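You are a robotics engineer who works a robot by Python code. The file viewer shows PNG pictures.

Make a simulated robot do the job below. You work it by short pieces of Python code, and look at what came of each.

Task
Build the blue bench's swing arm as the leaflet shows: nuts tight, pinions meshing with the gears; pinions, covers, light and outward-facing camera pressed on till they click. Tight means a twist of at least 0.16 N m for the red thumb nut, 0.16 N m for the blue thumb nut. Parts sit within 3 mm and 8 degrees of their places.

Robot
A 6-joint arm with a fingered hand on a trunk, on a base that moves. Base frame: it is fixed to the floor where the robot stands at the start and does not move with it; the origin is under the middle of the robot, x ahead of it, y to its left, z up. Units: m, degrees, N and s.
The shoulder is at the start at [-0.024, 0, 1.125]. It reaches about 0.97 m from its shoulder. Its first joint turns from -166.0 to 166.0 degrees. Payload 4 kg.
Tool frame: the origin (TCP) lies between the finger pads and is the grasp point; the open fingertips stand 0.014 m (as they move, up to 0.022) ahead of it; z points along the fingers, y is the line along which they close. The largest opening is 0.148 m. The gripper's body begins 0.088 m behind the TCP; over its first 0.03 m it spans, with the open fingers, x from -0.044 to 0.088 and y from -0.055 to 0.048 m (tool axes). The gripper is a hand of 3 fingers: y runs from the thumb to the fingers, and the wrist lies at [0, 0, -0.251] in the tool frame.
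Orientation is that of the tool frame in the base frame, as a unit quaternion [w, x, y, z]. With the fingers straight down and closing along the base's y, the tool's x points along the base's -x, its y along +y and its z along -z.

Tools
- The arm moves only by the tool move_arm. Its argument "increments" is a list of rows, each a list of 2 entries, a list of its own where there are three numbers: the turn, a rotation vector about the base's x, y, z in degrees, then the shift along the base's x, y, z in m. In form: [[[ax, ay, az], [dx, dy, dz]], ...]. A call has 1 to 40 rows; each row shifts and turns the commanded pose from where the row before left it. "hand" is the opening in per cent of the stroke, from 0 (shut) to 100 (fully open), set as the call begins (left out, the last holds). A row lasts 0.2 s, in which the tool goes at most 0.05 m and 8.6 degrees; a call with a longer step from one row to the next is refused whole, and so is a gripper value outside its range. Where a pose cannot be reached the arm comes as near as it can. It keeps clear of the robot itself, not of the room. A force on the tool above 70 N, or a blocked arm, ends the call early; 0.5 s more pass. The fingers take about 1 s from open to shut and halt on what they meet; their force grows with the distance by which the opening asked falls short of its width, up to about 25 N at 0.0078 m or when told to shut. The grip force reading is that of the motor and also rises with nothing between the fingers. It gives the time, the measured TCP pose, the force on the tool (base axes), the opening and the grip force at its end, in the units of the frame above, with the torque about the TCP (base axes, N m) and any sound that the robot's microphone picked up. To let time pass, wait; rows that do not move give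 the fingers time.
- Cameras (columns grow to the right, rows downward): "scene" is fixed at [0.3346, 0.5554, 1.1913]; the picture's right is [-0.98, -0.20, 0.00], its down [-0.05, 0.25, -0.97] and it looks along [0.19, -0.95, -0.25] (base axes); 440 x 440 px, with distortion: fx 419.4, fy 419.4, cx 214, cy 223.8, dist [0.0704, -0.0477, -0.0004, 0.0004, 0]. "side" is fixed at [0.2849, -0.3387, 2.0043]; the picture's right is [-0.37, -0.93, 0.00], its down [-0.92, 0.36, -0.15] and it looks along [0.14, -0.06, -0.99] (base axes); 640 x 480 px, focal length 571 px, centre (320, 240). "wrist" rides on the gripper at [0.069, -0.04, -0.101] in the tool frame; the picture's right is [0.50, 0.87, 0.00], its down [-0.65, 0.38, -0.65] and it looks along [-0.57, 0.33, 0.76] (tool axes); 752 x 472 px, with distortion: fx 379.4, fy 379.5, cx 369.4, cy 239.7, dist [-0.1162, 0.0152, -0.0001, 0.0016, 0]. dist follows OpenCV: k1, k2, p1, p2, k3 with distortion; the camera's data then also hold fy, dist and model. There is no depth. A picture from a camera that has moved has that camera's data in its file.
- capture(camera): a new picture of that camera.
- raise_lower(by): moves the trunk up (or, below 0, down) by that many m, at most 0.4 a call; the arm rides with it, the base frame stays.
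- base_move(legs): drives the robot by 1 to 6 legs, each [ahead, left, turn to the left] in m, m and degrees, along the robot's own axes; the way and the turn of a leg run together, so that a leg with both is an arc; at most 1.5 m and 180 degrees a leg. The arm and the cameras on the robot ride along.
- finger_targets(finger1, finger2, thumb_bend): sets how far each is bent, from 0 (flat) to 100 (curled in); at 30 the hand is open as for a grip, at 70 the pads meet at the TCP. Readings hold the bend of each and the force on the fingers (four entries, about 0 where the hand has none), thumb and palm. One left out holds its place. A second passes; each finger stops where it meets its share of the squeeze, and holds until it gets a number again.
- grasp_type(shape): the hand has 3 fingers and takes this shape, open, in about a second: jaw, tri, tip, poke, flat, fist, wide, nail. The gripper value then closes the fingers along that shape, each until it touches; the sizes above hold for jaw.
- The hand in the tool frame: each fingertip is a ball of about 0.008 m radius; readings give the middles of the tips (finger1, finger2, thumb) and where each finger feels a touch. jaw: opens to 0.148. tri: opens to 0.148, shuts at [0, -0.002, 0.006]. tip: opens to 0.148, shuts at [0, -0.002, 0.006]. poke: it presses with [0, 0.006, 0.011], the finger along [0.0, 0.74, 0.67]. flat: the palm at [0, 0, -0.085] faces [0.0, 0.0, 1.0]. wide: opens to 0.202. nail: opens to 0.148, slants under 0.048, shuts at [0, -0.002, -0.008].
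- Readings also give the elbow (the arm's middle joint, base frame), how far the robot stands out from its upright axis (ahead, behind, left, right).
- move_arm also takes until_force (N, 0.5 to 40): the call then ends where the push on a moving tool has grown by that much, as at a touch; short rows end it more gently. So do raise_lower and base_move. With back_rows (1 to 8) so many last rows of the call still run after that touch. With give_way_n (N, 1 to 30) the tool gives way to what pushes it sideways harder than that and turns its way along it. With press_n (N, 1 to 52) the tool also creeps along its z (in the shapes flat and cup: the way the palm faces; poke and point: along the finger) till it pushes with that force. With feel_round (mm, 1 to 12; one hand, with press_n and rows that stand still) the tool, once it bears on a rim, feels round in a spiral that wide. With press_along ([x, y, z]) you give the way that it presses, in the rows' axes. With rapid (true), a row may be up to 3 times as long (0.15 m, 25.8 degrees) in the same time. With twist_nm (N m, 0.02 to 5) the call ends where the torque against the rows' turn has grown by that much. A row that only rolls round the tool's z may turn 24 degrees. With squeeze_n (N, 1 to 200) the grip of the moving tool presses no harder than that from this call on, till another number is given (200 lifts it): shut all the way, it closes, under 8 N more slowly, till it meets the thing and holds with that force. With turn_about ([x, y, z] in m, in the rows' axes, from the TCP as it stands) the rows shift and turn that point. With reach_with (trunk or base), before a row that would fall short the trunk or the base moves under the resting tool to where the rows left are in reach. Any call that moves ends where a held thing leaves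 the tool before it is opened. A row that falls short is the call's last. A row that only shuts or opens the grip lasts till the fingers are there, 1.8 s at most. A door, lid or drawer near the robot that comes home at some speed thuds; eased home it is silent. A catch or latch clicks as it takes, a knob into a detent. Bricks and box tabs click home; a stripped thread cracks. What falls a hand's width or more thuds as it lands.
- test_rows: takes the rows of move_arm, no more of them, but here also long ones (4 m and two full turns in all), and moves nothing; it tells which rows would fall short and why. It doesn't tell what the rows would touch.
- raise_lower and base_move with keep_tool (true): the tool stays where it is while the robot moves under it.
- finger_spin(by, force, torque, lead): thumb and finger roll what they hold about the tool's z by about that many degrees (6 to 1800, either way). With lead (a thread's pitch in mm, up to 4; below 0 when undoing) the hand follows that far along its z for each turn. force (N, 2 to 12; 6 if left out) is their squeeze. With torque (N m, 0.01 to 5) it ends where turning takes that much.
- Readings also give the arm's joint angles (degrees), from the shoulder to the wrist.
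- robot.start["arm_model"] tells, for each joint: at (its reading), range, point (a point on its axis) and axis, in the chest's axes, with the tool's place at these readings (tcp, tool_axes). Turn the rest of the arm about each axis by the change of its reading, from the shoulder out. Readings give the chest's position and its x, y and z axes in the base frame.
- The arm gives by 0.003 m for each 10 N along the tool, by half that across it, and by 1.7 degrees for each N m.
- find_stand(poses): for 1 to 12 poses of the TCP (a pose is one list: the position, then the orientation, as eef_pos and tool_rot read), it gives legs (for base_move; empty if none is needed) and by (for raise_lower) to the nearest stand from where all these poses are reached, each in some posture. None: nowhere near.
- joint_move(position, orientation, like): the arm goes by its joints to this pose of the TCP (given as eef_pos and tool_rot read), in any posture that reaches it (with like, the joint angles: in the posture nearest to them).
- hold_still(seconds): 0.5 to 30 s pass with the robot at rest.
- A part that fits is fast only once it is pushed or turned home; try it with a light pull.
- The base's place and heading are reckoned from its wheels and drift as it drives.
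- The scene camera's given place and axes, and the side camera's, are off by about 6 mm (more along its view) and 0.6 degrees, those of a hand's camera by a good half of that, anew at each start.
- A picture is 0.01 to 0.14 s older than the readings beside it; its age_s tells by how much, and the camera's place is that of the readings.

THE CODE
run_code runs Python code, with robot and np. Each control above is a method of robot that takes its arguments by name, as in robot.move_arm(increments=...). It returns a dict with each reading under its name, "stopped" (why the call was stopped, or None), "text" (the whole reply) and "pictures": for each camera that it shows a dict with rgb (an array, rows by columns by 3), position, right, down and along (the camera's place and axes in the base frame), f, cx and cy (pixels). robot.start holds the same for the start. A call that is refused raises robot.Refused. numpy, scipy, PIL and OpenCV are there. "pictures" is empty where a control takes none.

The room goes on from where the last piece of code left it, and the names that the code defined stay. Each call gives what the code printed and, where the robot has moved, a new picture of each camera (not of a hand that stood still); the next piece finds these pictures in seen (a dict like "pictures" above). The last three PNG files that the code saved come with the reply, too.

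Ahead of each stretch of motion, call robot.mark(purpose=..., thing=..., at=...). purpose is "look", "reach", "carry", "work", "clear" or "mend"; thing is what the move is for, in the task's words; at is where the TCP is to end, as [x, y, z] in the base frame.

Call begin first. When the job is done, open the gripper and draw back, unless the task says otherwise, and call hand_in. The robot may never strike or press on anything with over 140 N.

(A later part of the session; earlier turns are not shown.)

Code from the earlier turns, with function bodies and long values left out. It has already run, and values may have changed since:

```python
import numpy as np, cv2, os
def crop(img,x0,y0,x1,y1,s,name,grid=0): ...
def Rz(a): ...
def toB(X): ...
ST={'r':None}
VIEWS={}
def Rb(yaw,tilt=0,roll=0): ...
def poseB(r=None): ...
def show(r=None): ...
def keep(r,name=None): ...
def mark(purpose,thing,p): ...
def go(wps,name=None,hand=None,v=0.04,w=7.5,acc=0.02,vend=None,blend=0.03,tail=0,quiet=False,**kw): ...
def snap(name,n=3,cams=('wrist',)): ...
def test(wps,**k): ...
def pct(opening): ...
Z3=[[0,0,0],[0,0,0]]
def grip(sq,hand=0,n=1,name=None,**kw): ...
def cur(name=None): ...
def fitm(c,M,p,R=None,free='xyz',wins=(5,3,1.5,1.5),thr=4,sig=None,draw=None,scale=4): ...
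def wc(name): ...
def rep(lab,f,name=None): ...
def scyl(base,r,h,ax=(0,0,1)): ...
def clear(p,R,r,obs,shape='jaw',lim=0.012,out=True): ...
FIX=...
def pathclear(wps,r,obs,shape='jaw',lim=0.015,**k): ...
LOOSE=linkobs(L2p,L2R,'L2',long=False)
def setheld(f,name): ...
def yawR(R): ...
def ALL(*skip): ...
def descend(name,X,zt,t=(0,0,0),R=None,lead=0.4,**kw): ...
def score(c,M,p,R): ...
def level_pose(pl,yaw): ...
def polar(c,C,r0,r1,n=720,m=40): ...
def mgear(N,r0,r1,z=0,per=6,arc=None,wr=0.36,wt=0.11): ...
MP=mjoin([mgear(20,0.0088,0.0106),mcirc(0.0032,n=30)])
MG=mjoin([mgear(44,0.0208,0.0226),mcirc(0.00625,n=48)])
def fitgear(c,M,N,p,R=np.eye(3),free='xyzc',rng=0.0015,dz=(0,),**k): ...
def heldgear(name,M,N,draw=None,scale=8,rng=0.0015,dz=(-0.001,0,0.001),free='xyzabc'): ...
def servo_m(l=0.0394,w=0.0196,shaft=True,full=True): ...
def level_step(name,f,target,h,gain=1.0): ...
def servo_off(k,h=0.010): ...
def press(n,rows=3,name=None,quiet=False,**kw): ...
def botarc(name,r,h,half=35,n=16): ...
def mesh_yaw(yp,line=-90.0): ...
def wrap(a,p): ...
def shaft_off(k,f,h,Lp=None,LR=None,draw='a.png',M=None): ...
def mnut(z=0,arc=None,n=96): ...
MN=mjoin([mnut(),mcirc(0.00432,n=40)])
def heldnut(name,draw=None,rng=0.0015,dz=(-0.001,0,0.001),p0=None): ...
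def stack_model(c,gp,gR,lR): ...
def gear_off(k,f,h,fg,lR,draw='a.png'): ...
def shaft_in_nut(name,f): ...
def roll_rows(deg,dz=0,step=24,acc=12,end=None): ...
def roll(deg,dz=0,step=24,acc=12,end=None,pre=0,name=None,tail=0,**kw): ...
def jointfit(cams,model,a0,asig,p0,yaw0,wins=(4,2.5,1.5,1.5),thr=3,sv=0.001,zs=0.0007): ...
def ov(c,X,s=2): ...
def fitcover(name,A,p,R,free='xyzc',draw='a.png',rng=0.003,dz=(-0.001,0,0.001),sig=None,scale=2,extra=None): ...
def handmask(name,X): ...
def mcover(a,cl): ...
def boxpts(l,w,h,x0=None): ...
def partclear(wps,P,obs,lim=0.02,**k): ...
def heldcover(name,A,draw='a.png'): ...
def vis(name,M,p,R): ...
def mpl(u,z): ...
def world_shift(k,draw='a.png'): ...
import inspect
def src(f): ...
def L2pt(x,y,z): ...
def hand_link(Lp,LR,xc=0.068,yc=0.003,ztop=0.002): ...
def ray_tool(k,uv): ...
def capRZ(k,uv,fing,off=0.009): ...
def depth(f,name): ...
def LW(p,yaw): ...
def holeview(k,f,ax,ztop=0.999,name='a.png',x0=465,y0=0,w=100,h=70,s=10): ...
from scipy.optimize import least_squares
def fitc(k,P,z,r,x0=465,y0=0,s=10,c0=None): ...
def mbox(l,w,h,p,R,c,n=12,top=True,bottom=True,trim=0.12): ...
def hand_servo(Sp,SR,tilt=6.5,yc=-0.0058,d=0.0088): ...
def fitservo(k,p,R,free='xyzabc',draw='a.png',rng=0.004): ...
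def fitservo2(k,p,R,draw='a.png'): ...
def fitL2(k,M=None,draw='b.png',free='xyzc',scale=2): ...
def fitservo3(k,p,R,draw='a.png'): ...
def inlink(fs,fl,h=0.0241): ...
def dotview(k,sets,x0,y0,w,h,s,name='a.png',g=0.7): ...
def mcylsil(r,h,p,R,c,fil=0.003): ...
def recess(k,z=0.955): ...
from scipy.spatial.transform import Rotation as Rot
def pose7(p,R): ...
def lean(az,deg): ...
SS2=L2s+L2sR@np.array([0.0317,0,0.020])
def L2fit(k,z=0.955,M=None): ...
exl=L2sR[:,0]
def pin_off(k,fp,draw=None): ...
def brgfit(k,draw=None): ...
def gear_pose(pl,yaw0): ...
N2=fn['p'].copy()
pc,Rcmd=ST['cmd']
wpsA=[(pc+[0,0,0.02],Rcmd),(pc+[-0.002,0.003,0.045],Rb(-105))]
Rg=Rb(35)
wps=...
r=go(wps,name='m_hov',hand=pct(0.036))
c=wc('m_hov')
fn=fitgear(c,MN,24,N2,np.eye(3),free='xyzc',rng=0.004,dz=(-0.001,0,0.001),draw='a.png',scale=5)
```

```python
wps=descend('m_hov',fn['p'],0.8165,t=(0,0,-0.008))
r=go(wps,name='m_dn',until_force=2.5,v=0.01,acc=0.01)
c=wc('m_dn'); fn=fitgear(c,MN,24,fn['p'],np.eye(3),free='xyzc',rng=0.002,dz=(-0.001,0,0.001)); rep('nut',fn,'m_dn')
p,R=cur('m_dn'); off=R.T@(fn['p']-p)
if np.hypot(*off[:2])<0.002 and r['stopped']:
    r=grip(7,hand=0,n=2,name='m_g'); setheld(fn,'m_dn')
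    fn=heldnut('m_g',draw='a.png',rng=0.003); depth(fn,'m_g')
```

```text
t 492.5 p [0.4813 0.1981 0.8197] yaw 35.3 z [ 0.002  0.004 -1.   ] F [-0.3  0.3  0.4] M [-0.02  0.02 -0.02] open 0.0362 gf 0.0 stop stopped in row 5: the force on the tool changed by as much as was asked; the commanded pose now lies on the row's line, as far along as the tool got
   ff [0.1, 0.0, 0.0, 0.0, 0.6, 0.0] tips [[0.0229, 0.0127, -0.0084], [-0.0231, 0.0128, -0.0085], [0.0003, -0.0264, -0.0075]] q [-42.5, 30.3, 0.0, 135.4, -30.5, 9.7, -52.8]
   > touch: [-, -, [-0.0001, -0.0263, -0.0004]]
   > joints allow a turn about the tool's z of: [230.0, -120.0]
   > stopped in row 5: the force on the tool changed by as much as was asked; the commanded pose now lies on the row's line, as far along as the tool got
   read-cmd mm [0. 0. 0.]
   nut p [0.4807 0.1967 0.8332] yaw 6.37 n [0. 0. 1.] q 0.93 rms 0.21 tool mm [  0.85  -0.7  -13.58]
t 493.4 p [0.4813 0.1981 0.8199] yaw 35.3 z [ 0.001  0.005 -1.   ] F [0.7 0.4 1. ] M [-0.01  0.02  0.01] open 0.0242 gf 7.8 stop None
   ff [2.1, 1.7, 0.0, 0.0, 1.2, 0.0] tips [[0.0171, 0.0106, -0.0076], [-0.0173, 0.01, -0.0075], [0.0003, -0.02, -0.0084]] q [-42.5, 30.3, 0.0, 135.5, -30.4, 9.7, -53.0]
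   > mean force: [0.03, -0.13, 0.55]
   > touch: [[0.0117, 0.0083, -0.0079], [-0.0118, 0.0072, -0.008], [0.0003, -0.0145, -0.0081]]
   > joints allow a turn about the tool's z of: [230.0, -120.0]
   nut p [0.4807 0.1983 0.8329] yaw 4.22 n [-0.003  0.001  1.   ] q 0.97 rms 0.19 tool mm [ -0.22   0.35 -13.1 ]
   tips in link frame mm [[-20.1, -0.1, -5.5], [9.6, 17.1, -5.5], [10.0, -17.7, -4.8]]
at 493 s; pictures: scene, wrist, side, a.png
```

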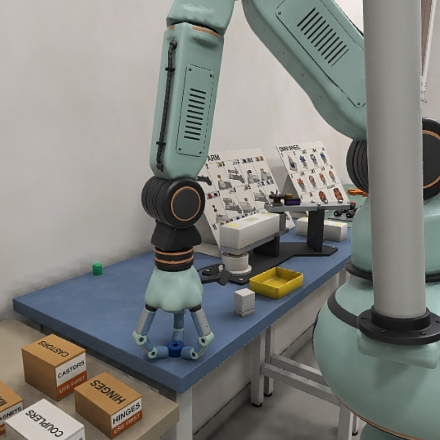

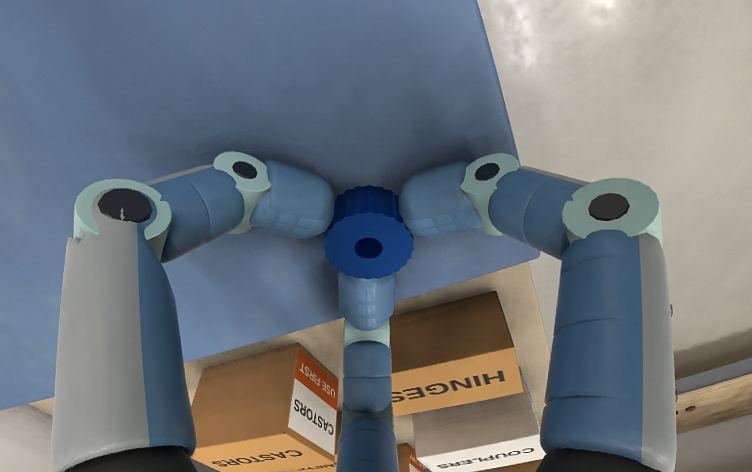

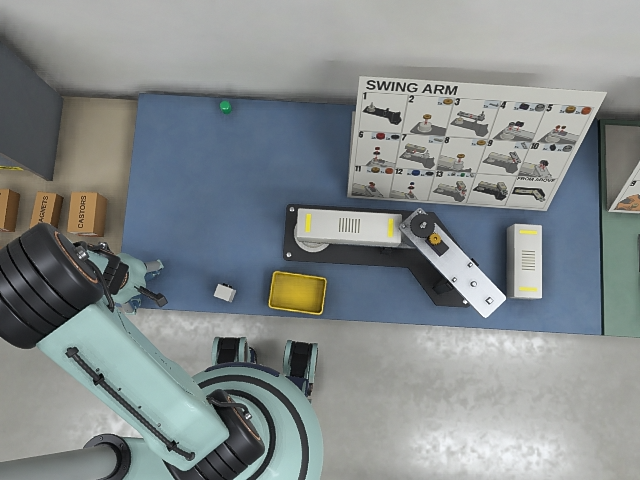

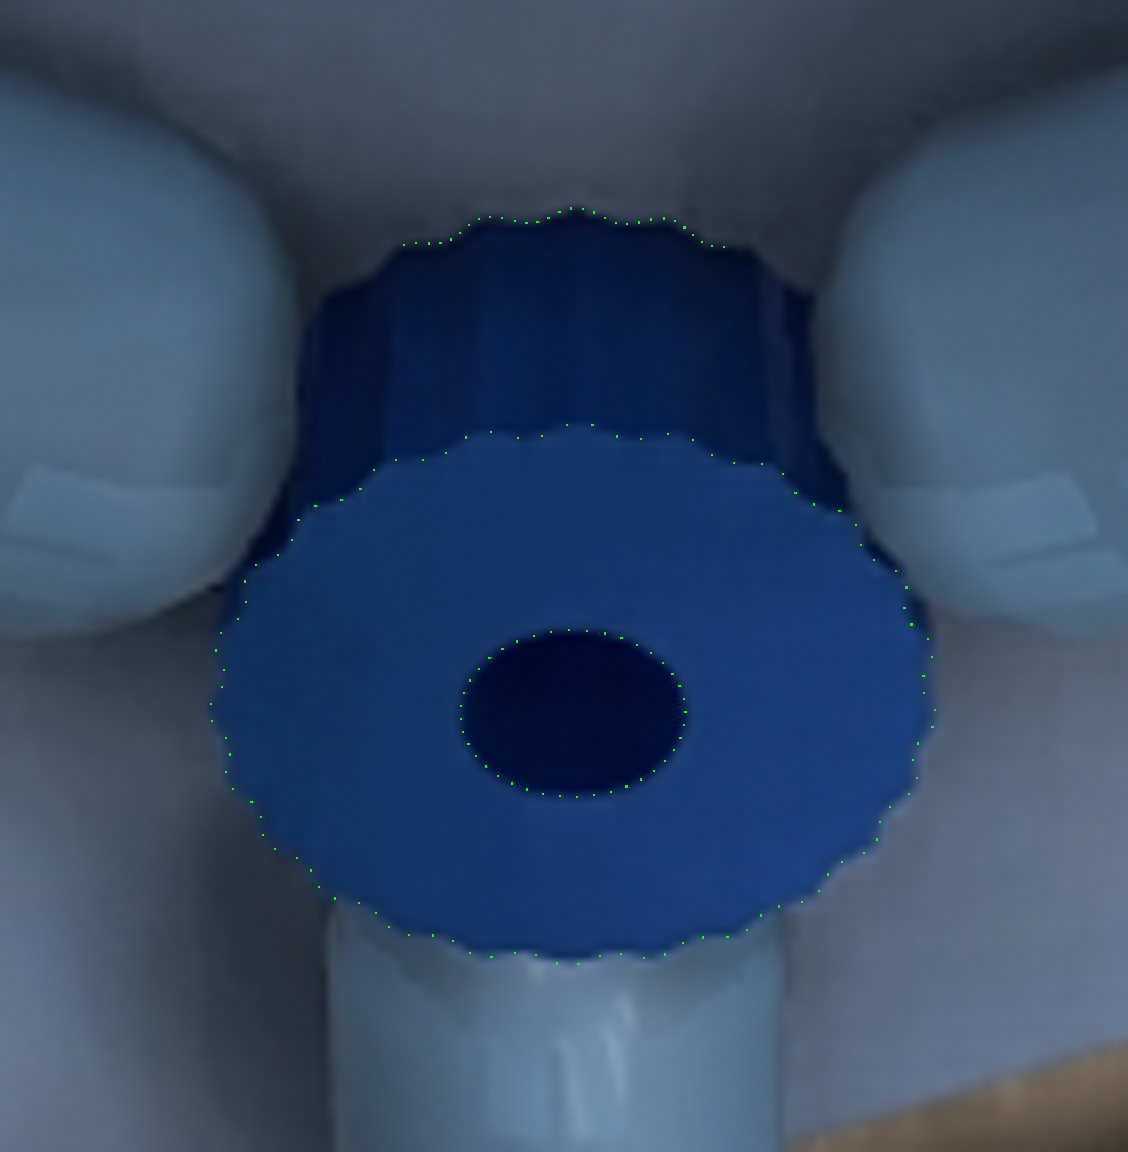

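```python
LOOSE.pop('blue',None)
pc,Rcmd=ST['cmd']
ph,Rh=level_pose(np.array([0.6078,-0.3566,0.9992+0.014+0.006]),22)
wps=[(pc+[0,0,0.025],Rcmd),(pc+[0.02,-0.03,0.11],Rb(33)),(np.array([0.575,-0.17,1.025]),Rb(26)),(ph+[-0.001,0.012,0.018],Rh),(ph,Rh)]
pathclear(wps,0.02,ALL('bench'),shape='nail',lim=0.02); test(wps,acc=0.012)
for yw in range(20,-300,-30):
    print(yw,end=' '); clear(np.array([0.6078,-0.3566,0.9865]),Rb(yw),0.0245,ALL('L1sh','L1thr','gear2','sp2'),shape='nail',lim=0.015)
mark('carry','blue thumb nut',[0.6078,-0.3566,0.99])
r=robot.move_arm(increments=[Z3]); keep(r); show(r)
r=go(wps,name='m_h',acc=0.012)
fn=heldnut('m_h',draw=None,rng=0.002); depth(fn,'m_h')
def gearfit(k,draw=None,free='xyzc'):
    f=fitgear(wc(k),MG,44,np.array([0.6078,-0.3565,0.9830]),np.eye(3),free=free,rng=0.002,dz=(-0.001,0,0.001) if 'z' in free else (0,),draw=draw,scale=4); rep('gear',f); return f
fg=gearfit('m_h','a.png'); print((fn['p']-0.014*fn['R'][:,2]-fg['p'])*1000)
```

```text
path L1thr f1tip 14.5 [ 0.608 -0.357  1.006]
21 every row is in reach
fingertips at the last pose, as now bent (base frame): [[0.383, -0.569, 1.014], [0.417, -0.571, 1.014], [0.399, -0.6, 1.014]]
20    clr pin2:f1tip 11.0
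-10    clr pin2:thtip 4.2 sshaft2:thtip 10.5 servo2:thtip 12.4
-40    clr pin2:thtip 1.8 sshaft2:thtip 3.9 servo2:thtip 11.8
-70    clr pin2:thtip 2.4 sshaft2:thtip 7.7 servo2:thtip 11.8
-100    clr pin2:thtip 11.0
-130    clr pin2:f2tip 4.2 sshaft2:f2tip 10.5 servo2:f2tip 12.4
-160    clr pin2:f2tip 1.8 sshaft2:f2tip 3.9 servo2:f2tip 11.8
-190    clr pin2:f2tip 2.4 sshaft2:f2tip 7.7 servo2:f2tip 11.8
-220    clr pin2:f2tip 11.0
-250    clr pin2:f1tip 4.2 sshaft2:f1tip 10.5 servo2:f1tip 12.4
-280    clr pin2:f1tip 1.8 sshaft2:f1tip 3.9 servo2:f1tip 11.8
t 493.7 p [0.4813 0.1981 0.8196] yaw 35.3 z [ 0.001  0.005 -1.   ] F [-0.1 -0.3  0.1] M [ 0.01 -0.03  0.  ] open 0.0249 gf 6.6 stop None
   ff [5.2, 4.7, 0.1, 0.1, 4.3, 0.0] tips [[0.0172, 0.0085, -0.0091], [-0.0158, 0.0095, -0.0092], [-0.0002, -0.0195, -0.0095]] q [-42.5, 30.3, 0.0, 135.4, -30.5, 9.7, -52.9]
   > mean force: [-0.47, -0.04, -0.41]
   > touch: [[0.0106, 0.0061, -0.0092], [-0.0108, 0.0067, -0.0082], [0.0012, -0.0136, -0.0097]]
   > joints allow a turn about the tool's z of: [230.0, -120.0]
t 498.4 p [ 0.6063 -0.3569  1.0068] yaw 22.5 z [ 0.003  0.008 -1.   ] F [ 0.3 -0.3 -0.9] M [-0.01 -0.   -0.01] open 0.0241 gf 7.5 stop None
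   ff [4.4, 4.2, 0.0, 0.1, 4.3, 0.1] tips [[0.0168, 0.0094, -0.0084], [-0.0168, 0.0088, -0.0091], [-0.0002, -0.0195, -0.0095]] q [42.7, 20.7, 0.0, 102.4, 7.1, 51.7, -159.2]
   > touch: [[0.0113, 0.0071, -0.0089], [-0.0111, 0.0054, -0.0088], [0.0008, -0.014, -0.0091]]
   > joints allow a turn about the tool's z of: [330.0, -10.0]
   read-cmd mm [-1.4 -0.   0.7]
   nut p [ 0.6079 -0.357   1.0207] yaw -8.84 n [ 0.011 -0.018  1.   ] q 0.93 rms 0.20 tool mm [ -0.71  -0.46 -14.24]
   tips in link frame mm [[-20.0, -0.7, -6.2], [9.0, 16.2, -5.2], [9.5, -16.6, -4.4]]
   gear p [ 0.6065 -0.3583  0.9811] yaw 0.85 n [0. 0. 1.] q 0.28 rms 0.37
[ 1.1998  1.5979 25.6418]
at 498 s; pictures: scene, wrist, side, a.png
```

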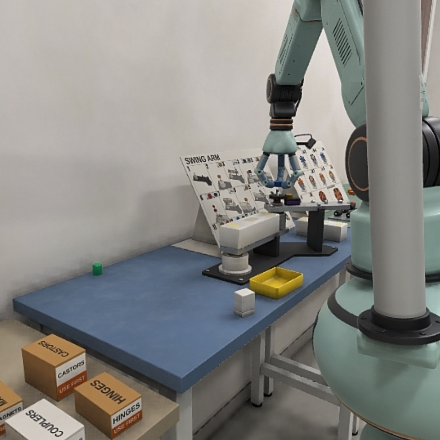

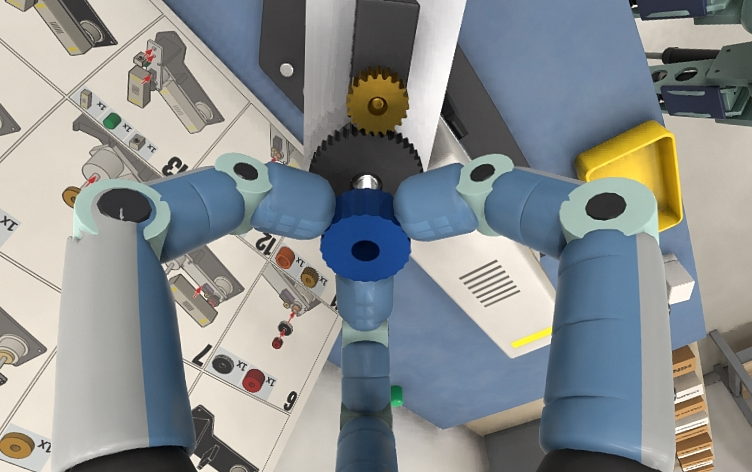

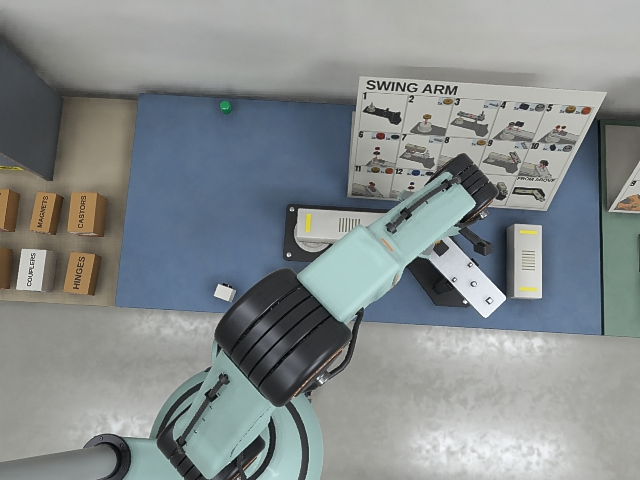

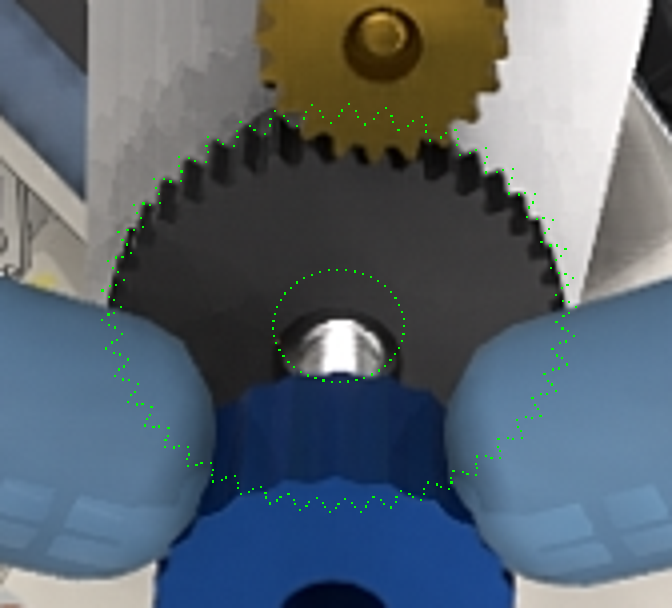

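```python
c=wc('m_h')
res=[]
for s_ in (0,0.0015,0.003,0.0045):
    f_=fitgear(c,MG,44,np.array([0.6078,-0.3565,0.9830])-exl*s_,np.eye(3),free='xyc',rng=0.001); res.append(f_); rep('gear',f_)
fg=max(res,key=lambda f:f['q']); fg=fitm(c,MG,fg['p'],fg['R'],free='xyc',wins=(1.5,1.5),thr=2,draw='a.png',scale=4); rep('gear',fg)
fq=fitgear(c,MP,20,SS2+[0,0,0.0105],np.eye(3),free='xyzc',rng=0.003,dz=(-0.001,0,0.001),draw='b.png',scale=5); rep('pinion',fq)
print((fn['p']-0.014*fn['R'][:,2]-fg['p'])*1000)
```

```text
gear p [ 0.6063 -0.3574  0.983 ] yaw -1.78 n [0. 0. 1.] q 0.20 rms 0.36
   gear p [ 0.6085 -0.356   0.983 ] yaw 0.75 n [0. 0. 1.] q 0.41 rms 0.30
   gear p [ 0.6084 -0.356   0.983 ] yaw 1.06 n [0. 0. 1.] q 0.39 rms 0.31
   gear p [ 0.6097 -0.3544  0.983 ] yaw 1.68 n [0. 0. 1.] q 0.14 rms 0.34
   gear p [ 0.6085 -0.356   0.983 ] yaw 0.82 n [0. 0. 1.] q 0.47 rms 0.32
   pinion p [ 0.5855 -0.3796  0.9857] yaw -4.64 n [0. 0. 1.] q 0.89 rms 0.28
[-0.8007 -0.6845 23.7022]
at 498 s; pictures: a.png, b.png
```

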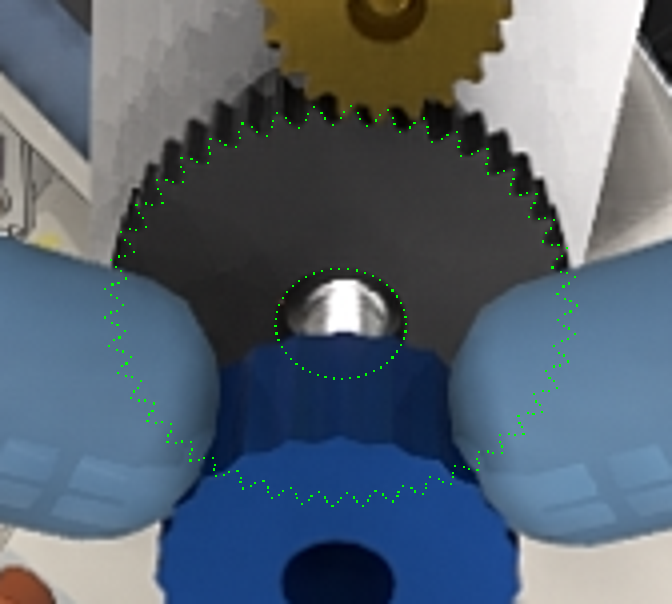

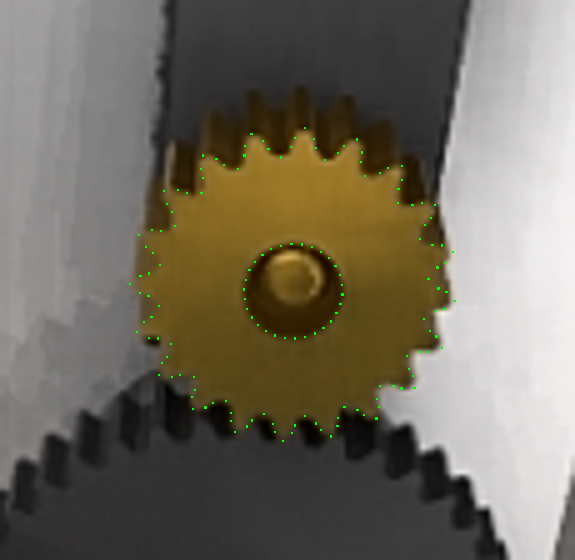

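```python
p1,R1=level_step('m_h',fn,np.array([0.6081,-0.3565,1.003]),0.014,gain=0.7)
r=go([(p1,R1),(p1+[0,0,-0.018],R1)],name='m_i',until_force=3,v=0.003,acc=0.003,blend=0.0005)
fn=heldnut('m_i',draw='a.png',rng=0.002); depth(fn,'m_i'); print('shaft tip rel. nut top',shaft_in_nut('m_i',fn))
fq=fitgear(wc('m_i'),MP,20,SS2+[0,0,0.0105],np.eye(3),free='xyzc',rng=0.003,dz=(-0.001,0,0.001)); rep('pinion',fq); print(fn['p'][2]-fq['p'][2])
```

```text
t 499.9 p [ 0.6079 -0.3578  0.9976] yaw 22.5 z [ 0.009 -0.    -1.   ] F [ 0.2  0.8 -1. ] M [-0.    0.01  0.  ] open 0.0241 gf 6.8 stop stopped in row 5: the force on the tool changed by as much as was asked; the commanded pose now lies on the row's line, as far along as the tool got
   ff [4.8, 5.8, 0.0, 0.0, 4.4, 0.0] tips [[0.0168, 0.0094, -0.0084], [-0.0168, 0.0088, -0.0091], [-0.0002, -0.0195, -0.0095]] q [42.5, 21.2, 0.0, 103.3, 7.1, 49.7, -159.1]
   > touch: [[0.011, 0.0067, -0.0095], [-0.0112, 0.0072, -0.0065], [0.0002, -0.0138, -0.009]]
   > joints allow a turn about the tool's z of: [330.0, -10.0]
   > stopped in row 5: the force on the tool changed by as much as was asked; the commanded pose now lies on the row's line, as far along as the tool got
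   read-cmd mm [0. 0. 0.]
   nut p [ 0.6066 -0.3567  1.0117] yaw -8.68 n [-0.007 -0.034  0.999] q 0.92 rms 0.21 tool mm [ -0.59  -0.39 -14.44]
   tips in link frame mm [[-19.9, -0.8, -6.1], [9.1, 16.1, -5.8], [9.6, -16.7, -4.3]]
shaft tip rel. nut top 1.7999999999999758
   pinion p [ 0.5837 -0.3796  0.9859] yaw -4.60 n [0. 0. 1.] q 0.85 rms 0.27
0.025862866183001154
at 500 s; pictures: scene, wrist, side, a.png
```

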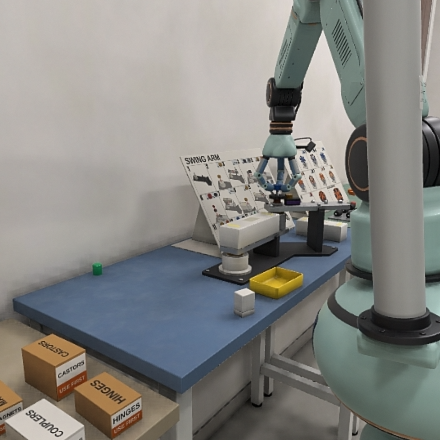

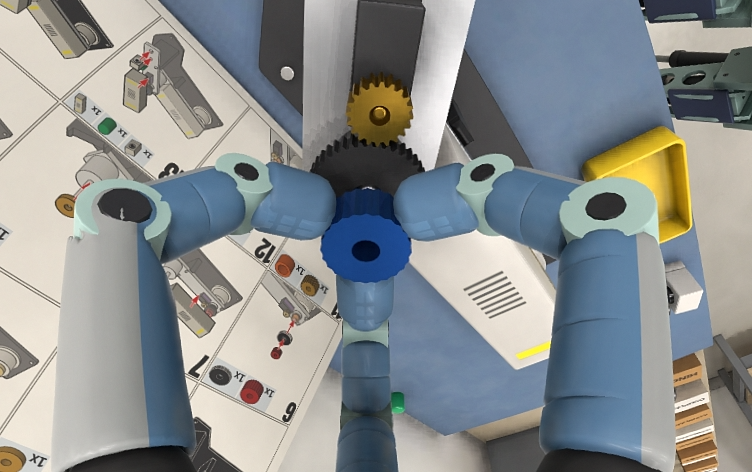

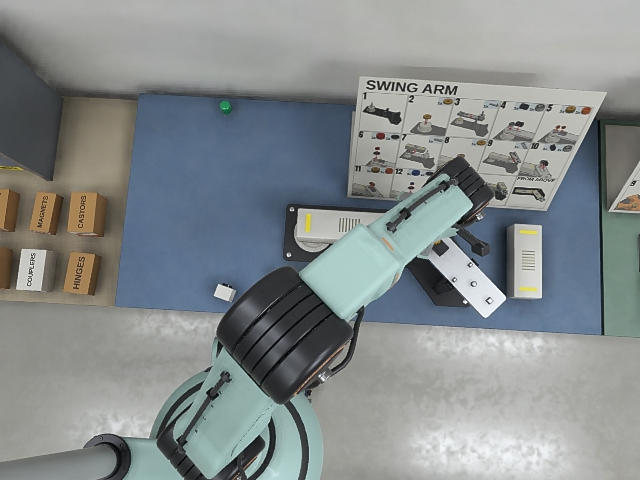

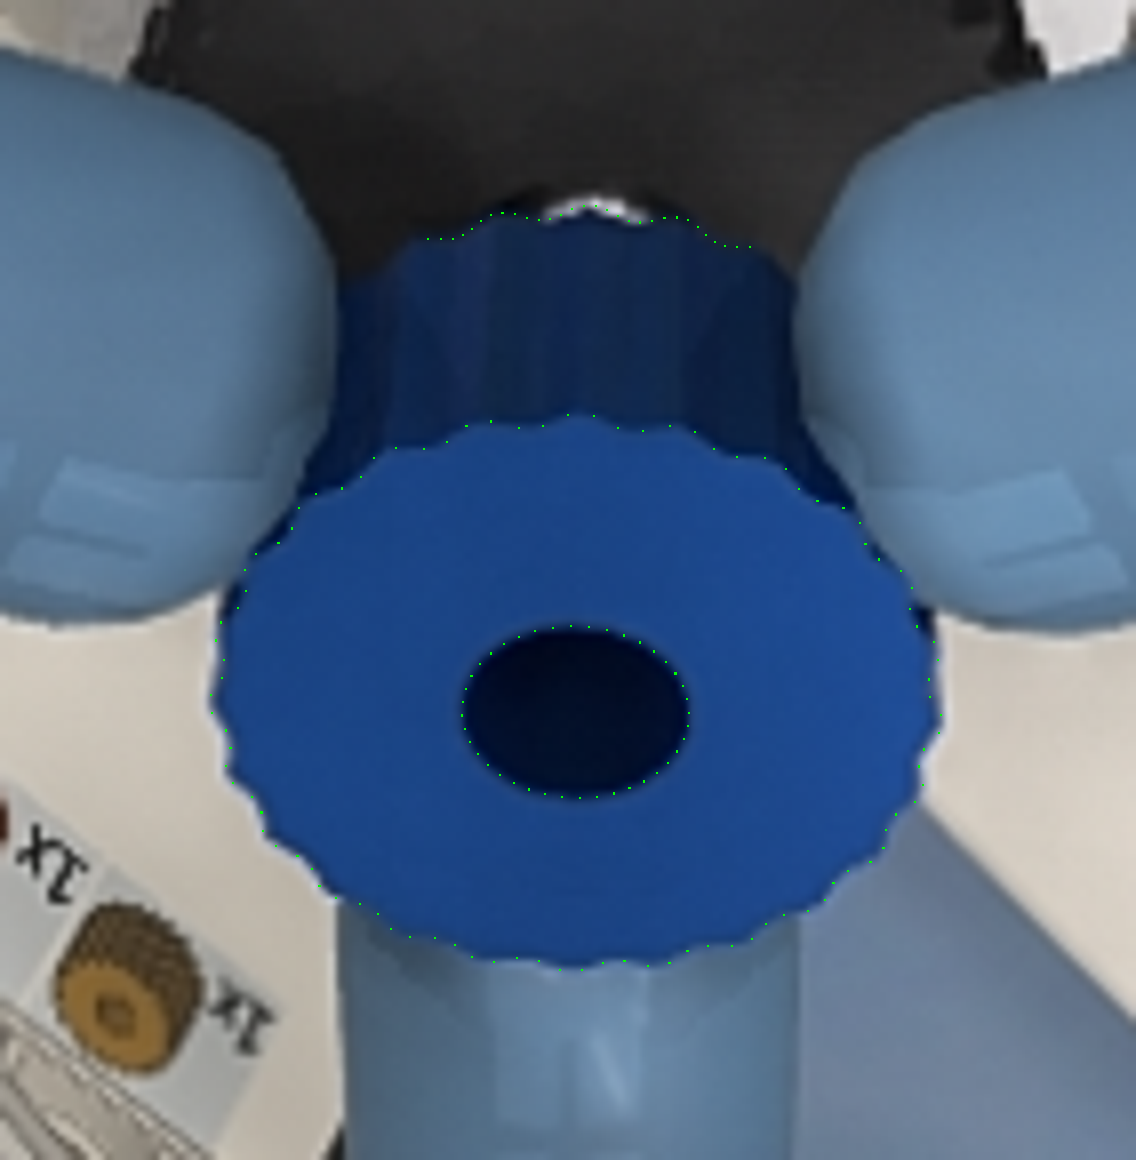

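```python
ft=fn['p']-0.014*fn['R'][:,2]
p1,R1=level_step('m_i',fn,ft+[-0.0003,-0.0002,-0.0003],0.014,gain=0.85)
r=go([(p1,R1),(p1+[0,0,-0.012],R1)],name='m_i2',until_force=3.5,v=0.002,acc=0.002,w=1.0,blend=0.0003)
fn=heldnut('m_i2',draw='a.png',rng=0.002); depth(fn,'m_i2'); print('shaft tip rel. nut top',shaft_in_nut('m_i2',fn))
fq=fitgear(wc('m_i2'),MP,20,SS2+[0,0,0.0105],np.eye(3),free='xyzc',rng=0.003,dz=(-0.001,0,0.001)); rep('pinion',fq); print(fn['p'][2]-fq['p'][2])
```

```text
t 502.2 p [ 0.6076 -0.3578  0.9876] yaw 22.4 z [-0.002 -0.029 -1.   ] F [-0.3 -0.3  0.9] M [ 0.03  0.01 -0.01] open 0.0243 gf 6.6 stop stopped in row 9: the force on the tool changed by as much as was asked; the commanded pose now lies on the row's line, as far along as the tool got
   ff [5.5, 6.8, 0.1, 0.0, 5.3, 0.0] tips [[0.0171, 0.0093, -0.0088], [-0.0159, 0.0089, -0.0084], [-0.0002, -0.0195, -0.0095]] q [41.4, 21.5, 0.0, 104.5, 4.9, 47.3, -156.7]
   > touch: [[0.0111, 0.0063, -0.0091], [-0.0114, 0.0074, -0.0075], [0.0001, -0.0144, -0.0084]]
   > joints allow a turn about the tool's z of: [330.0, -10.0]
   > stopped in row 9: the force on the tool changed by as much as was asked; the commanded pose now lies on the row's line, as far along as the tool got
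   read-cmd mm [0. 0. 0.]
   nut p [ 0.6077 -0.3557  1.0025] yaw -7.89 n [-0.    -0.003  1.   ] q 0.96 rms 0.20 tool mm [ -0.5   -0.26 -14.91]
   tips in link frame mm [[-20.0, -0.8, -6.2], [8.7, 15.5, -7.0], [9.5, -16.9, -4.8]]
shaft tip rel. nut top 1.8999999999999755
   pinion p [ 0.5848 -0.3797  0.9859] yaw -4.64 n [0. 0. 1.] q 0.84 rms 0.23
0.016598425558518093
at 502 s; pictures: scene, wrist, side, a.png
```

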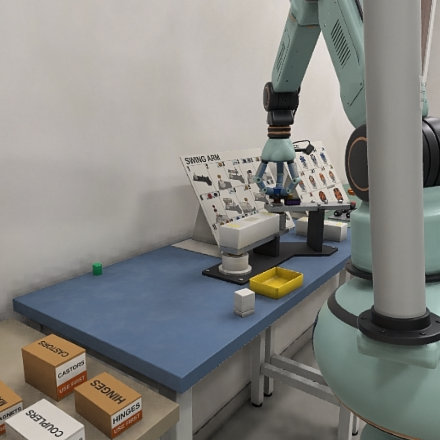

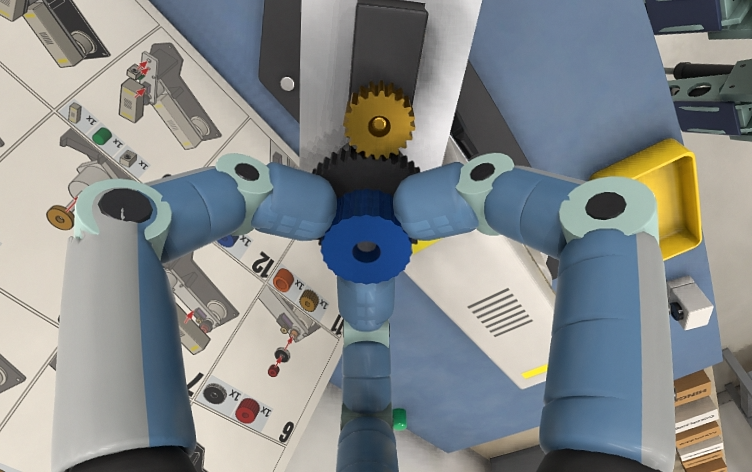

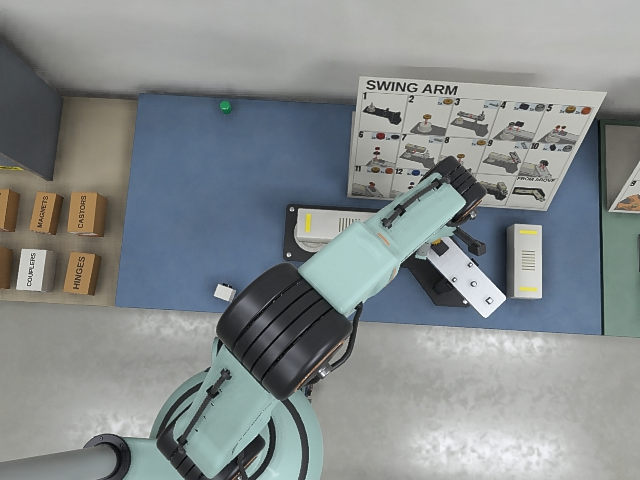

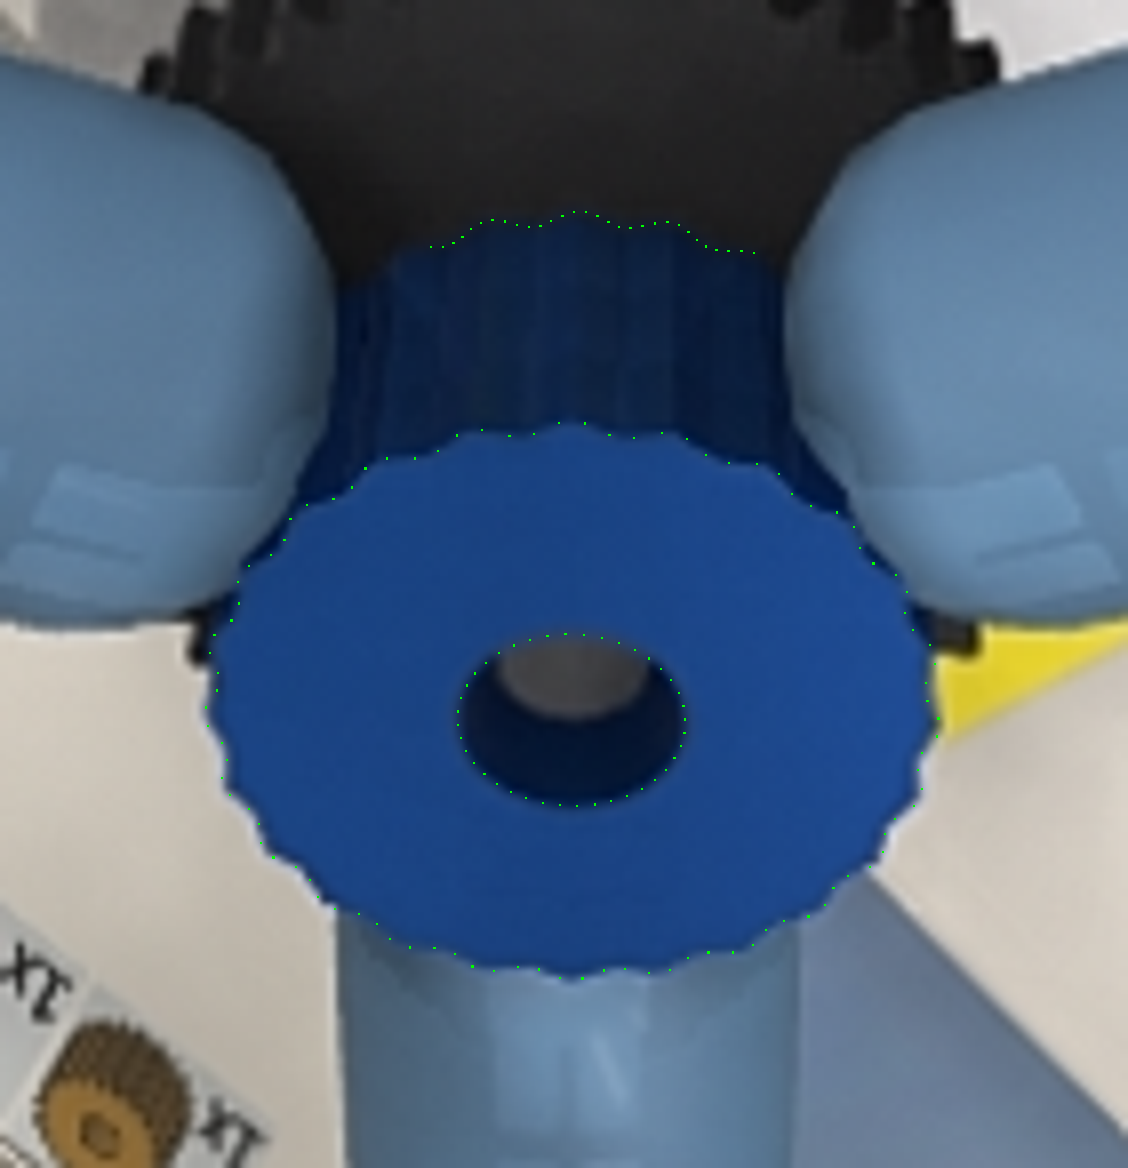

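```python
def nut_regrip(k,fn,top=-0.0108,yaw=None):
    p0,R0=cur(k); pc,Rcmd=ST['cmd']; Rg=Rb(yawR(R0) if yaw is None else yaw)
    g=fn['p']-Rg@np.array([0,0,top]); return pc+(g-p0),Rg@R0.T@Rcmd
p1,R1=nut_regrip('m_i2',fn); print((p1-ST['cmd'][0])*1000)
mark('work','blue thumb nut',[0.6078,-0.3566,0.9865])
r=robot.move_arm(increments=[Z3],hand=pct(0.033)); keep(r)
r=go([(p1,R1)],name='m_a',v=0.003,acc=0.003,w=1.2)
fn=heldnut('m_a',rng=0.003,p0=fn['p']); 
r=roll(315,-0.0011,pre=2,name='m_b',hand=0,squeeze_n=6,twist_nm=0.07)
fn=heldnut('m_b',draw='a.png',rng=0.002,p0=fn['p']-[0,0,0.001]); print('shaft tip rel. nut top',shaft_in_nut('m_b',fn))
```

```text
[0.5711 0.3884 4.1084]
t 535.3 p [ 0.6229 -0.3117  0.9594] yaw 154.0 z [ 0.445 -0.113 -0.889] F [ 1.   0.2 -0.2] M [0.   0.01 0.01] open 0.0329 gf 0.0 stop None
   ff [0.0, 0.1, 0.0, 0.1, 0.0, 0.1] tips [[0.0213, 0.0114, -0.0077], [-0.0207, 0.0117, -0.0077], [0.0006, -0.0246, -0.0095]] q [42.8, 14.9, 0.0, 129.5, -105.9, -18.0, -173.5]
   > joints allow a turn about the tool's z of: [350.0, 0.0]
   read-cmd mm [ 14.7  45.8 -32.3]
   nut p [ 0.607  -0.3565  1.0028] yaw -6.99 n [0.005 0.003 1.   ] q 0.64 rms 0.28 tool mm [ 26.73  42.29 -39.65]
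Traceback (most recent call last):
  File "code282", line 9, in <module>
    r=roll(315,-0.0011,pre=2,name='m_b',hand=0,squeeze_n=6,twist_nm=0.07)
  File "code147", line 13, in roll
    r=robot.move_arm(increments=[Z3]*pre+roll_rows(deg,dz,step,acc,end)+[Z3]*tail,**kw); keep(r); show(r)
Refused: row 3 steps farther than a row can; nothing moved
at 535 s; pictures: scene, wrist, side
```

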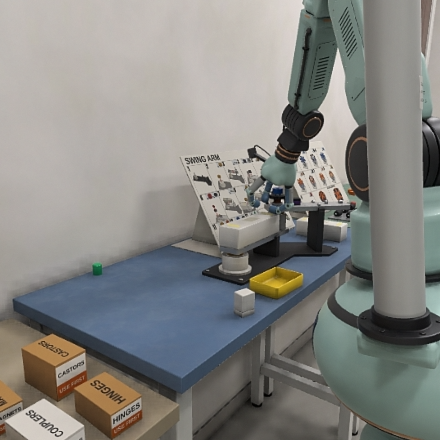

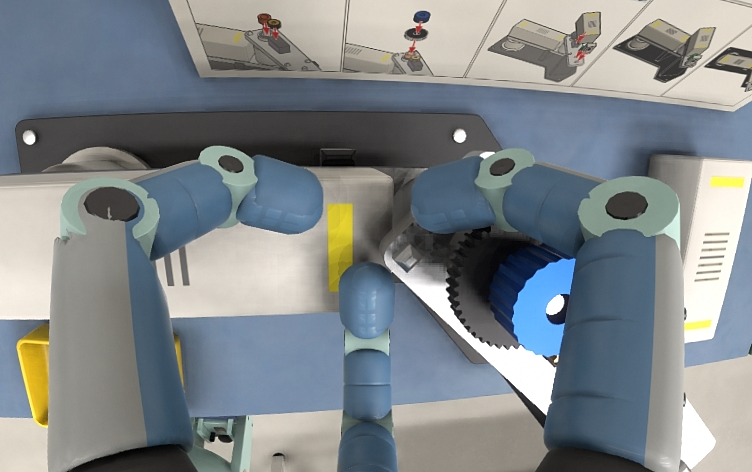

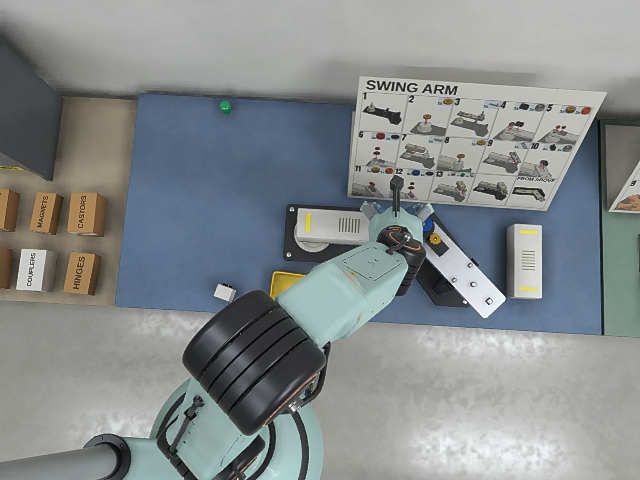

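```python
print(ST['r']['text'])
p,R=cur('m_a'); print(p,R, poseB())
T=np.array(VIEWS['m_a']['tips']); print('tips world',np.round(p+T@R.T,4))
FIX['nut2']=scyl([0.6075,-0.3565,0.9885],0.0138,0.0143)
clear(p,R,0.0245,ALL(),shape='nail',lim=0.03)
crop(seen['scene']['rgb'],200,130,350,280,6,'a.png'); crop(seen['side']['rgb'],270,170,550,330,4,'b.png')
```

```text
t: 535.3
eef_pos: [0.4334, -0.5452, 0.9594]
tool_rot: [0.053, 0.872, -0.429, 0.23]
wrist_force: [1.0, -0.2, -0.2]
moment: [0.01, 0.01, 0.01]
opening: 0.0329
gripper_force: 0.0
shape: nail
bend: [66.0, 66.0, 54.0]
finger forces: [0.0, 0.1, 0.0, 0.1, 0.0, 0.1]
fingertips: [[0.0213, 0.0114, -0.0077], [-0.0207, 0.0117, -0.0077], [0.0006, -0.0246, -0.0095]]
joint angles: [42.8, 14.9, 0.0, 129.5, -105.9, -18.0, -173.5]
elbow: [0.2904, -0.2736, 1.4618]
joints allow a turn about the tool's z of: [350.0, 0.0]
trunk travel left (down, up): [-0.275, 0.042]
robot x, y, heading: [0.2171, -0.1382, -24.9]
stands out: [0.41, 0.278, 0.354, 0.339]
chest position: [0.1687, -0.1176, 1.1291]
chest axes: [[0.8996, -0.4162, -0.1322], [0.4199, 0.9076, 0.0], [0.12, -0.0555, 0.9912]]
[ 0.622  -0.3116  0.96  ] [[ 0.7836 -0.4355  0.4429]
 [-0.4331 -0.8942 -0.1131]
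 [ 0.4454 -0.1032 -0.8894]] (array([ 0.6229, -0.3117,  0.9594]), array([[ 0.7822, -0.4364,  0.4446],
       [-0.4344, -0.8936, -0.1128],
       [ 0.4465, -0.1049, -0.8886]]))
tips world [[ 0.6303 -0.3301  0.9751]
 [ 0.5973 -0.3122  0.9564]
 [ 0.629  -0.2888  0.9712]]
   clr gear2:f1dist -1.6 L2plate:f2tip 2.7 nut2:f1mid 4.1 cover1:f2dist 4.4 sp2:f1dist 12.5 brg2:f1tip 14.0 L1thr:f1mid 15.4 L1sh:f1dist 16.1 wash2:f2tip 19.5 L1hub:f2dist 19.9
at 535 s; pictures: a.png, b.png
```

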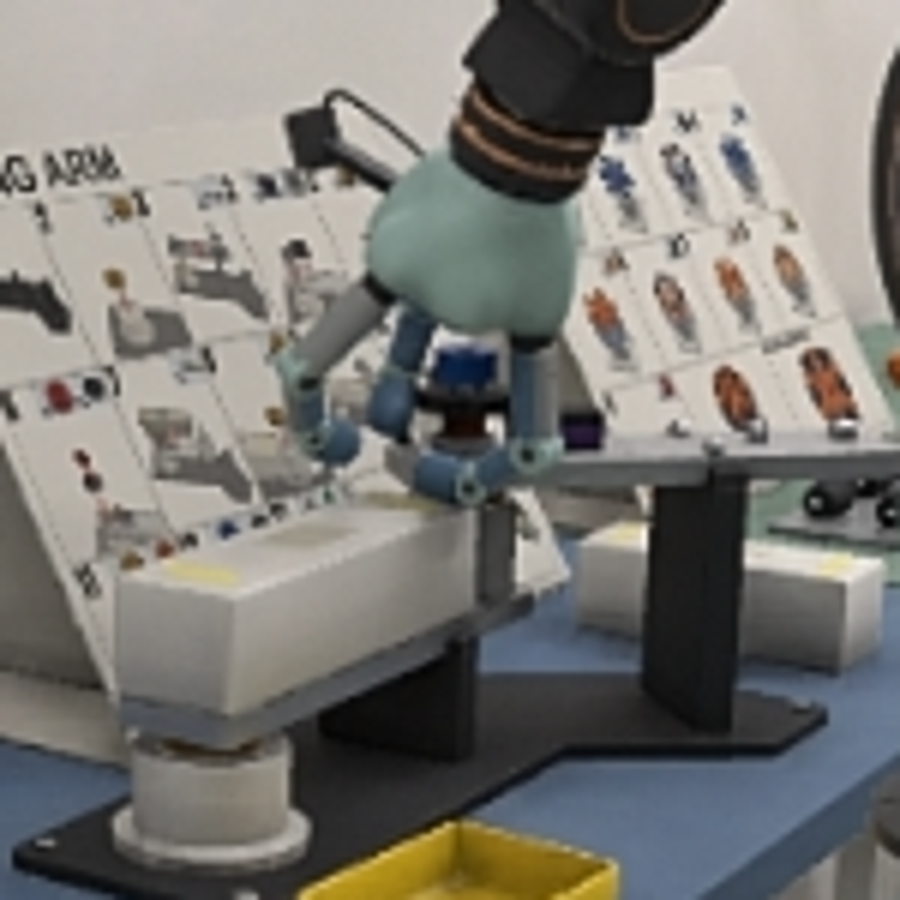

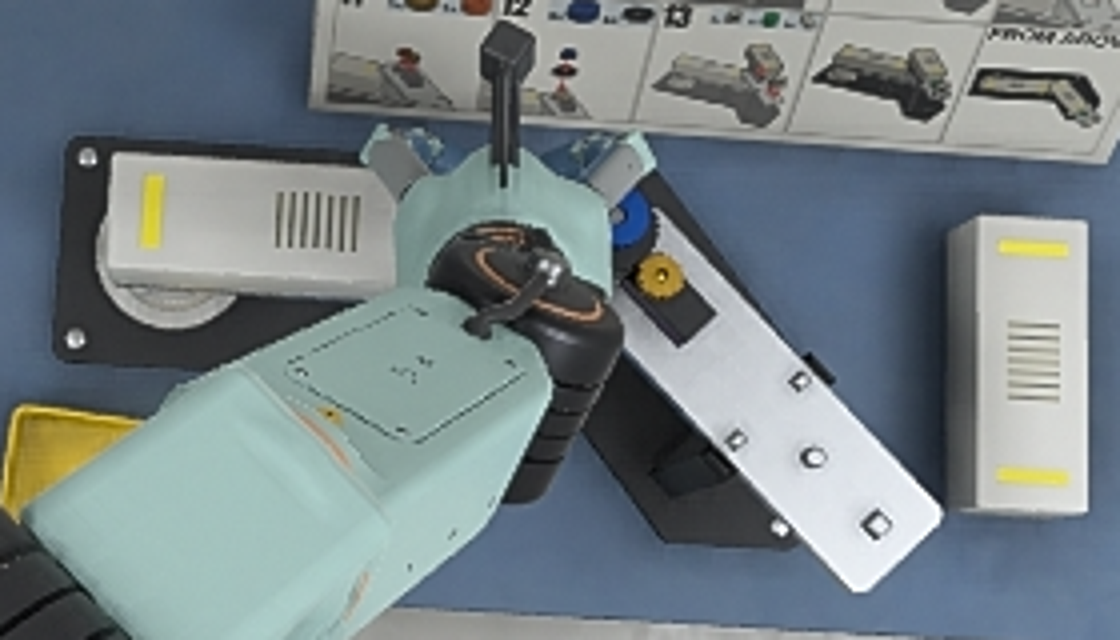

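```python
AMd=robot.start['arm_model']
def FK(q,r=None):
    r=r or ST['r']; Rr=np.eye(3); t=np.zeros(3); pts=[]
    for i in range(7):
        a=np.array(AMd['axis'][i],float); pt=np.array(AMd['point'][i],float); pts.append(Rr@pt+t)
        if np.linalg.norm(a)<0.5: continue
        E=Rot.from_rotvec(a/np.linalg.norm(a)*np.radians(q[i]-AMd['at'][i])).as_matrix()
        t=Rr@(pt-E@pt)+t; Rr=Rr@E
    p=Rr@np.array(AMd['tcp'])+t; Rt=Rr@np.array(AMd['tool_axes']).T
    Ch=np.array(r['chest axes']).T; cp=np.array(r['chest position']); Mb=np.array([toB(e) for e in np.eye(3)]).T
    return np.array(toB(Ch@p+cp)),Mb@Ch@Rt,[np.array(toB(Ch@x+cp)) for x in pts]
q0=np.array(ST['r']['joint angles']); print(FK(q0)[0],poseB()[0]); print(np.round(FK(q0)[1]-poseB()[1],3))
def IK(p,R,q):
    idx=[0,1,3,4,5,6]
    def res(x):
        qq=np.array(q,float); qq[idx]=x; p_,R_,_=FK(qq); return np.r_[(p_-p)*100,Rot.from_matrix(R_@R.T).as_rotvec()*10]
    o=least_squares(res,np.array(q,float)[idx]); qq=np.array(q,float); qq[idx]=o.x; return qq,np.abs(o.fun).max()
ST['cmd']=poseB(); p0,R0=poseB(); pF,RF,_=FK(q0)
Rq=lambda a:R0@Rz(a)
out=[(p0+[0.003,0.008,0.006],Rq(1)),(p0+[0.004,0.022,0.030],Rq(5)),(p0+[0.0,0.030,0.130],Rq(12))]
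q=q0
for P_,R_ in out:
    q,e=IK(P_+pF-p0,R_@R0.T@RF,q); print(np.round(q,1),round(e,4)); clear(P_,R_,0.0245,ALL(),shape='nail',lim=0.03)
for s in np.linspace(0,1,5): clear(p0+s*np.array([0.003,0.008,0.006]),Rq(s),0.0245,ALL(),shape='nail',lim=0.012)
test(out,v=0.02,acc=0.005)
qt,e=IK(np.array([0.6078,-0.3566,1.075]),Rb(20),[42,18,0,100,7,55,-157]); print('target',np.round(qt,1),e)
for s in np.linspace(0,1,9):
    p_,R_,_=FK(q+(qt-q)*s); print(round(s,2),np.round(p_,3),np.round(R_[:,2],2),end=' '); clear(p_,R_,0.0245,ALL(),shape='nail',lim=0.07)
```

```text
[ 0.622  -0.3108  0.9591] [ 0.6229 -0.3117  0.9594]
[[ 0.002  0.002 -0.001]
 [ 0.002 -0.001  0.002]
 [-0.001 -0.001 -0.   ]]
[  41.6   13.7    0.   129.9 -108.2  -17.6 -169.1] 0.0
   clr gear2:f1dist 6.4 L2plate:f2tip 7.6 cover1:f2dist 8.6 nut2:f1mid 9.7 L1thr:f1mid 21.0 sp2:f1dist 21.3 brg2:f1dist 23.4 L1sh:f1dist 23.7 wash2:f2dist 28.3 L1hub:f2dist 28.5
[  40.2    9.4    0.   130.5 -118.5  -18.2 -153. ] 0.0
   clr nut2:f1dist 21.7 gear2:f1dist 27.0
[  41.    -2.7    0.   125.2 -146.6  -30.8 -116.1] 0.0
   clr 
   clr gear2:f1dist -1.1 L2plate:f2tip 2.0 cover1:f2dist 3.4 nut2:f1mid 4.6
   clr gear2:f1dist 0.6 L2plate:f2tip 3.2 cover1:f2dist 4.6 nut2:f1mid 5.7
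   clr gear2:f1dist 2.4 L2plate:f2tip 4.5 cover1:f2dist 5.9 nut2:f1mid 7.0
   clr gear2:f1dist 4.4 L2plate:f2tip 6.0 cover1:f2dist 7.2 nut2:f1mid 8.3
   clr gear2:f1dist 6.4 L2plate:f2tip 7.6 cover1:f2dist 8.6 nut2:f1mid 9.7
12 every row is in reach
fingertips at the last pose, as now bent (base frame): [[0.439, -0.537, 1.101], [0.424, -0.502, 1.083], [0.462, -0.502, 1.1]]
target [  43.    15.9    0.    97.3    5.9   61.4 -155.5] 6.71784849970436e-10
0.0 [ 0.622 -0.281  1.089] [ 0.44 -0.11 -0.89]    clr 
0.12 [ 0.676 -0.332  1.128] [ 0.61 -0.26 -0.75]    clr 
0.25 [ 0.696 -0.394  1.162] [ 0.63 -0.46 -0.62]    clr 
0.38 [ 0.685 -0.45   1.18 ] [ 0.54 -0.63 -0.56]    clr 
0.5 [ 0.654 -0.488  1.177] [ 0.36 -0.73 -0.58]    clr 
0.62 [ 0.617 -0.497  1.153] [ 0.17 -0.71 -0.68]    clr 
0.75 [ 0.592 -0.474  1.119] [ 0.02 -0.57 -0.82]    clr 
0.88 [ 0.588 -0.424  1.088] [-0.04 -0.32 -0.95]    clr 
1.0 [ 0.608 -0.357  1.075] [-0.  0. -1.]    clr
at 535 s; pictures: scene, wrist, side
```

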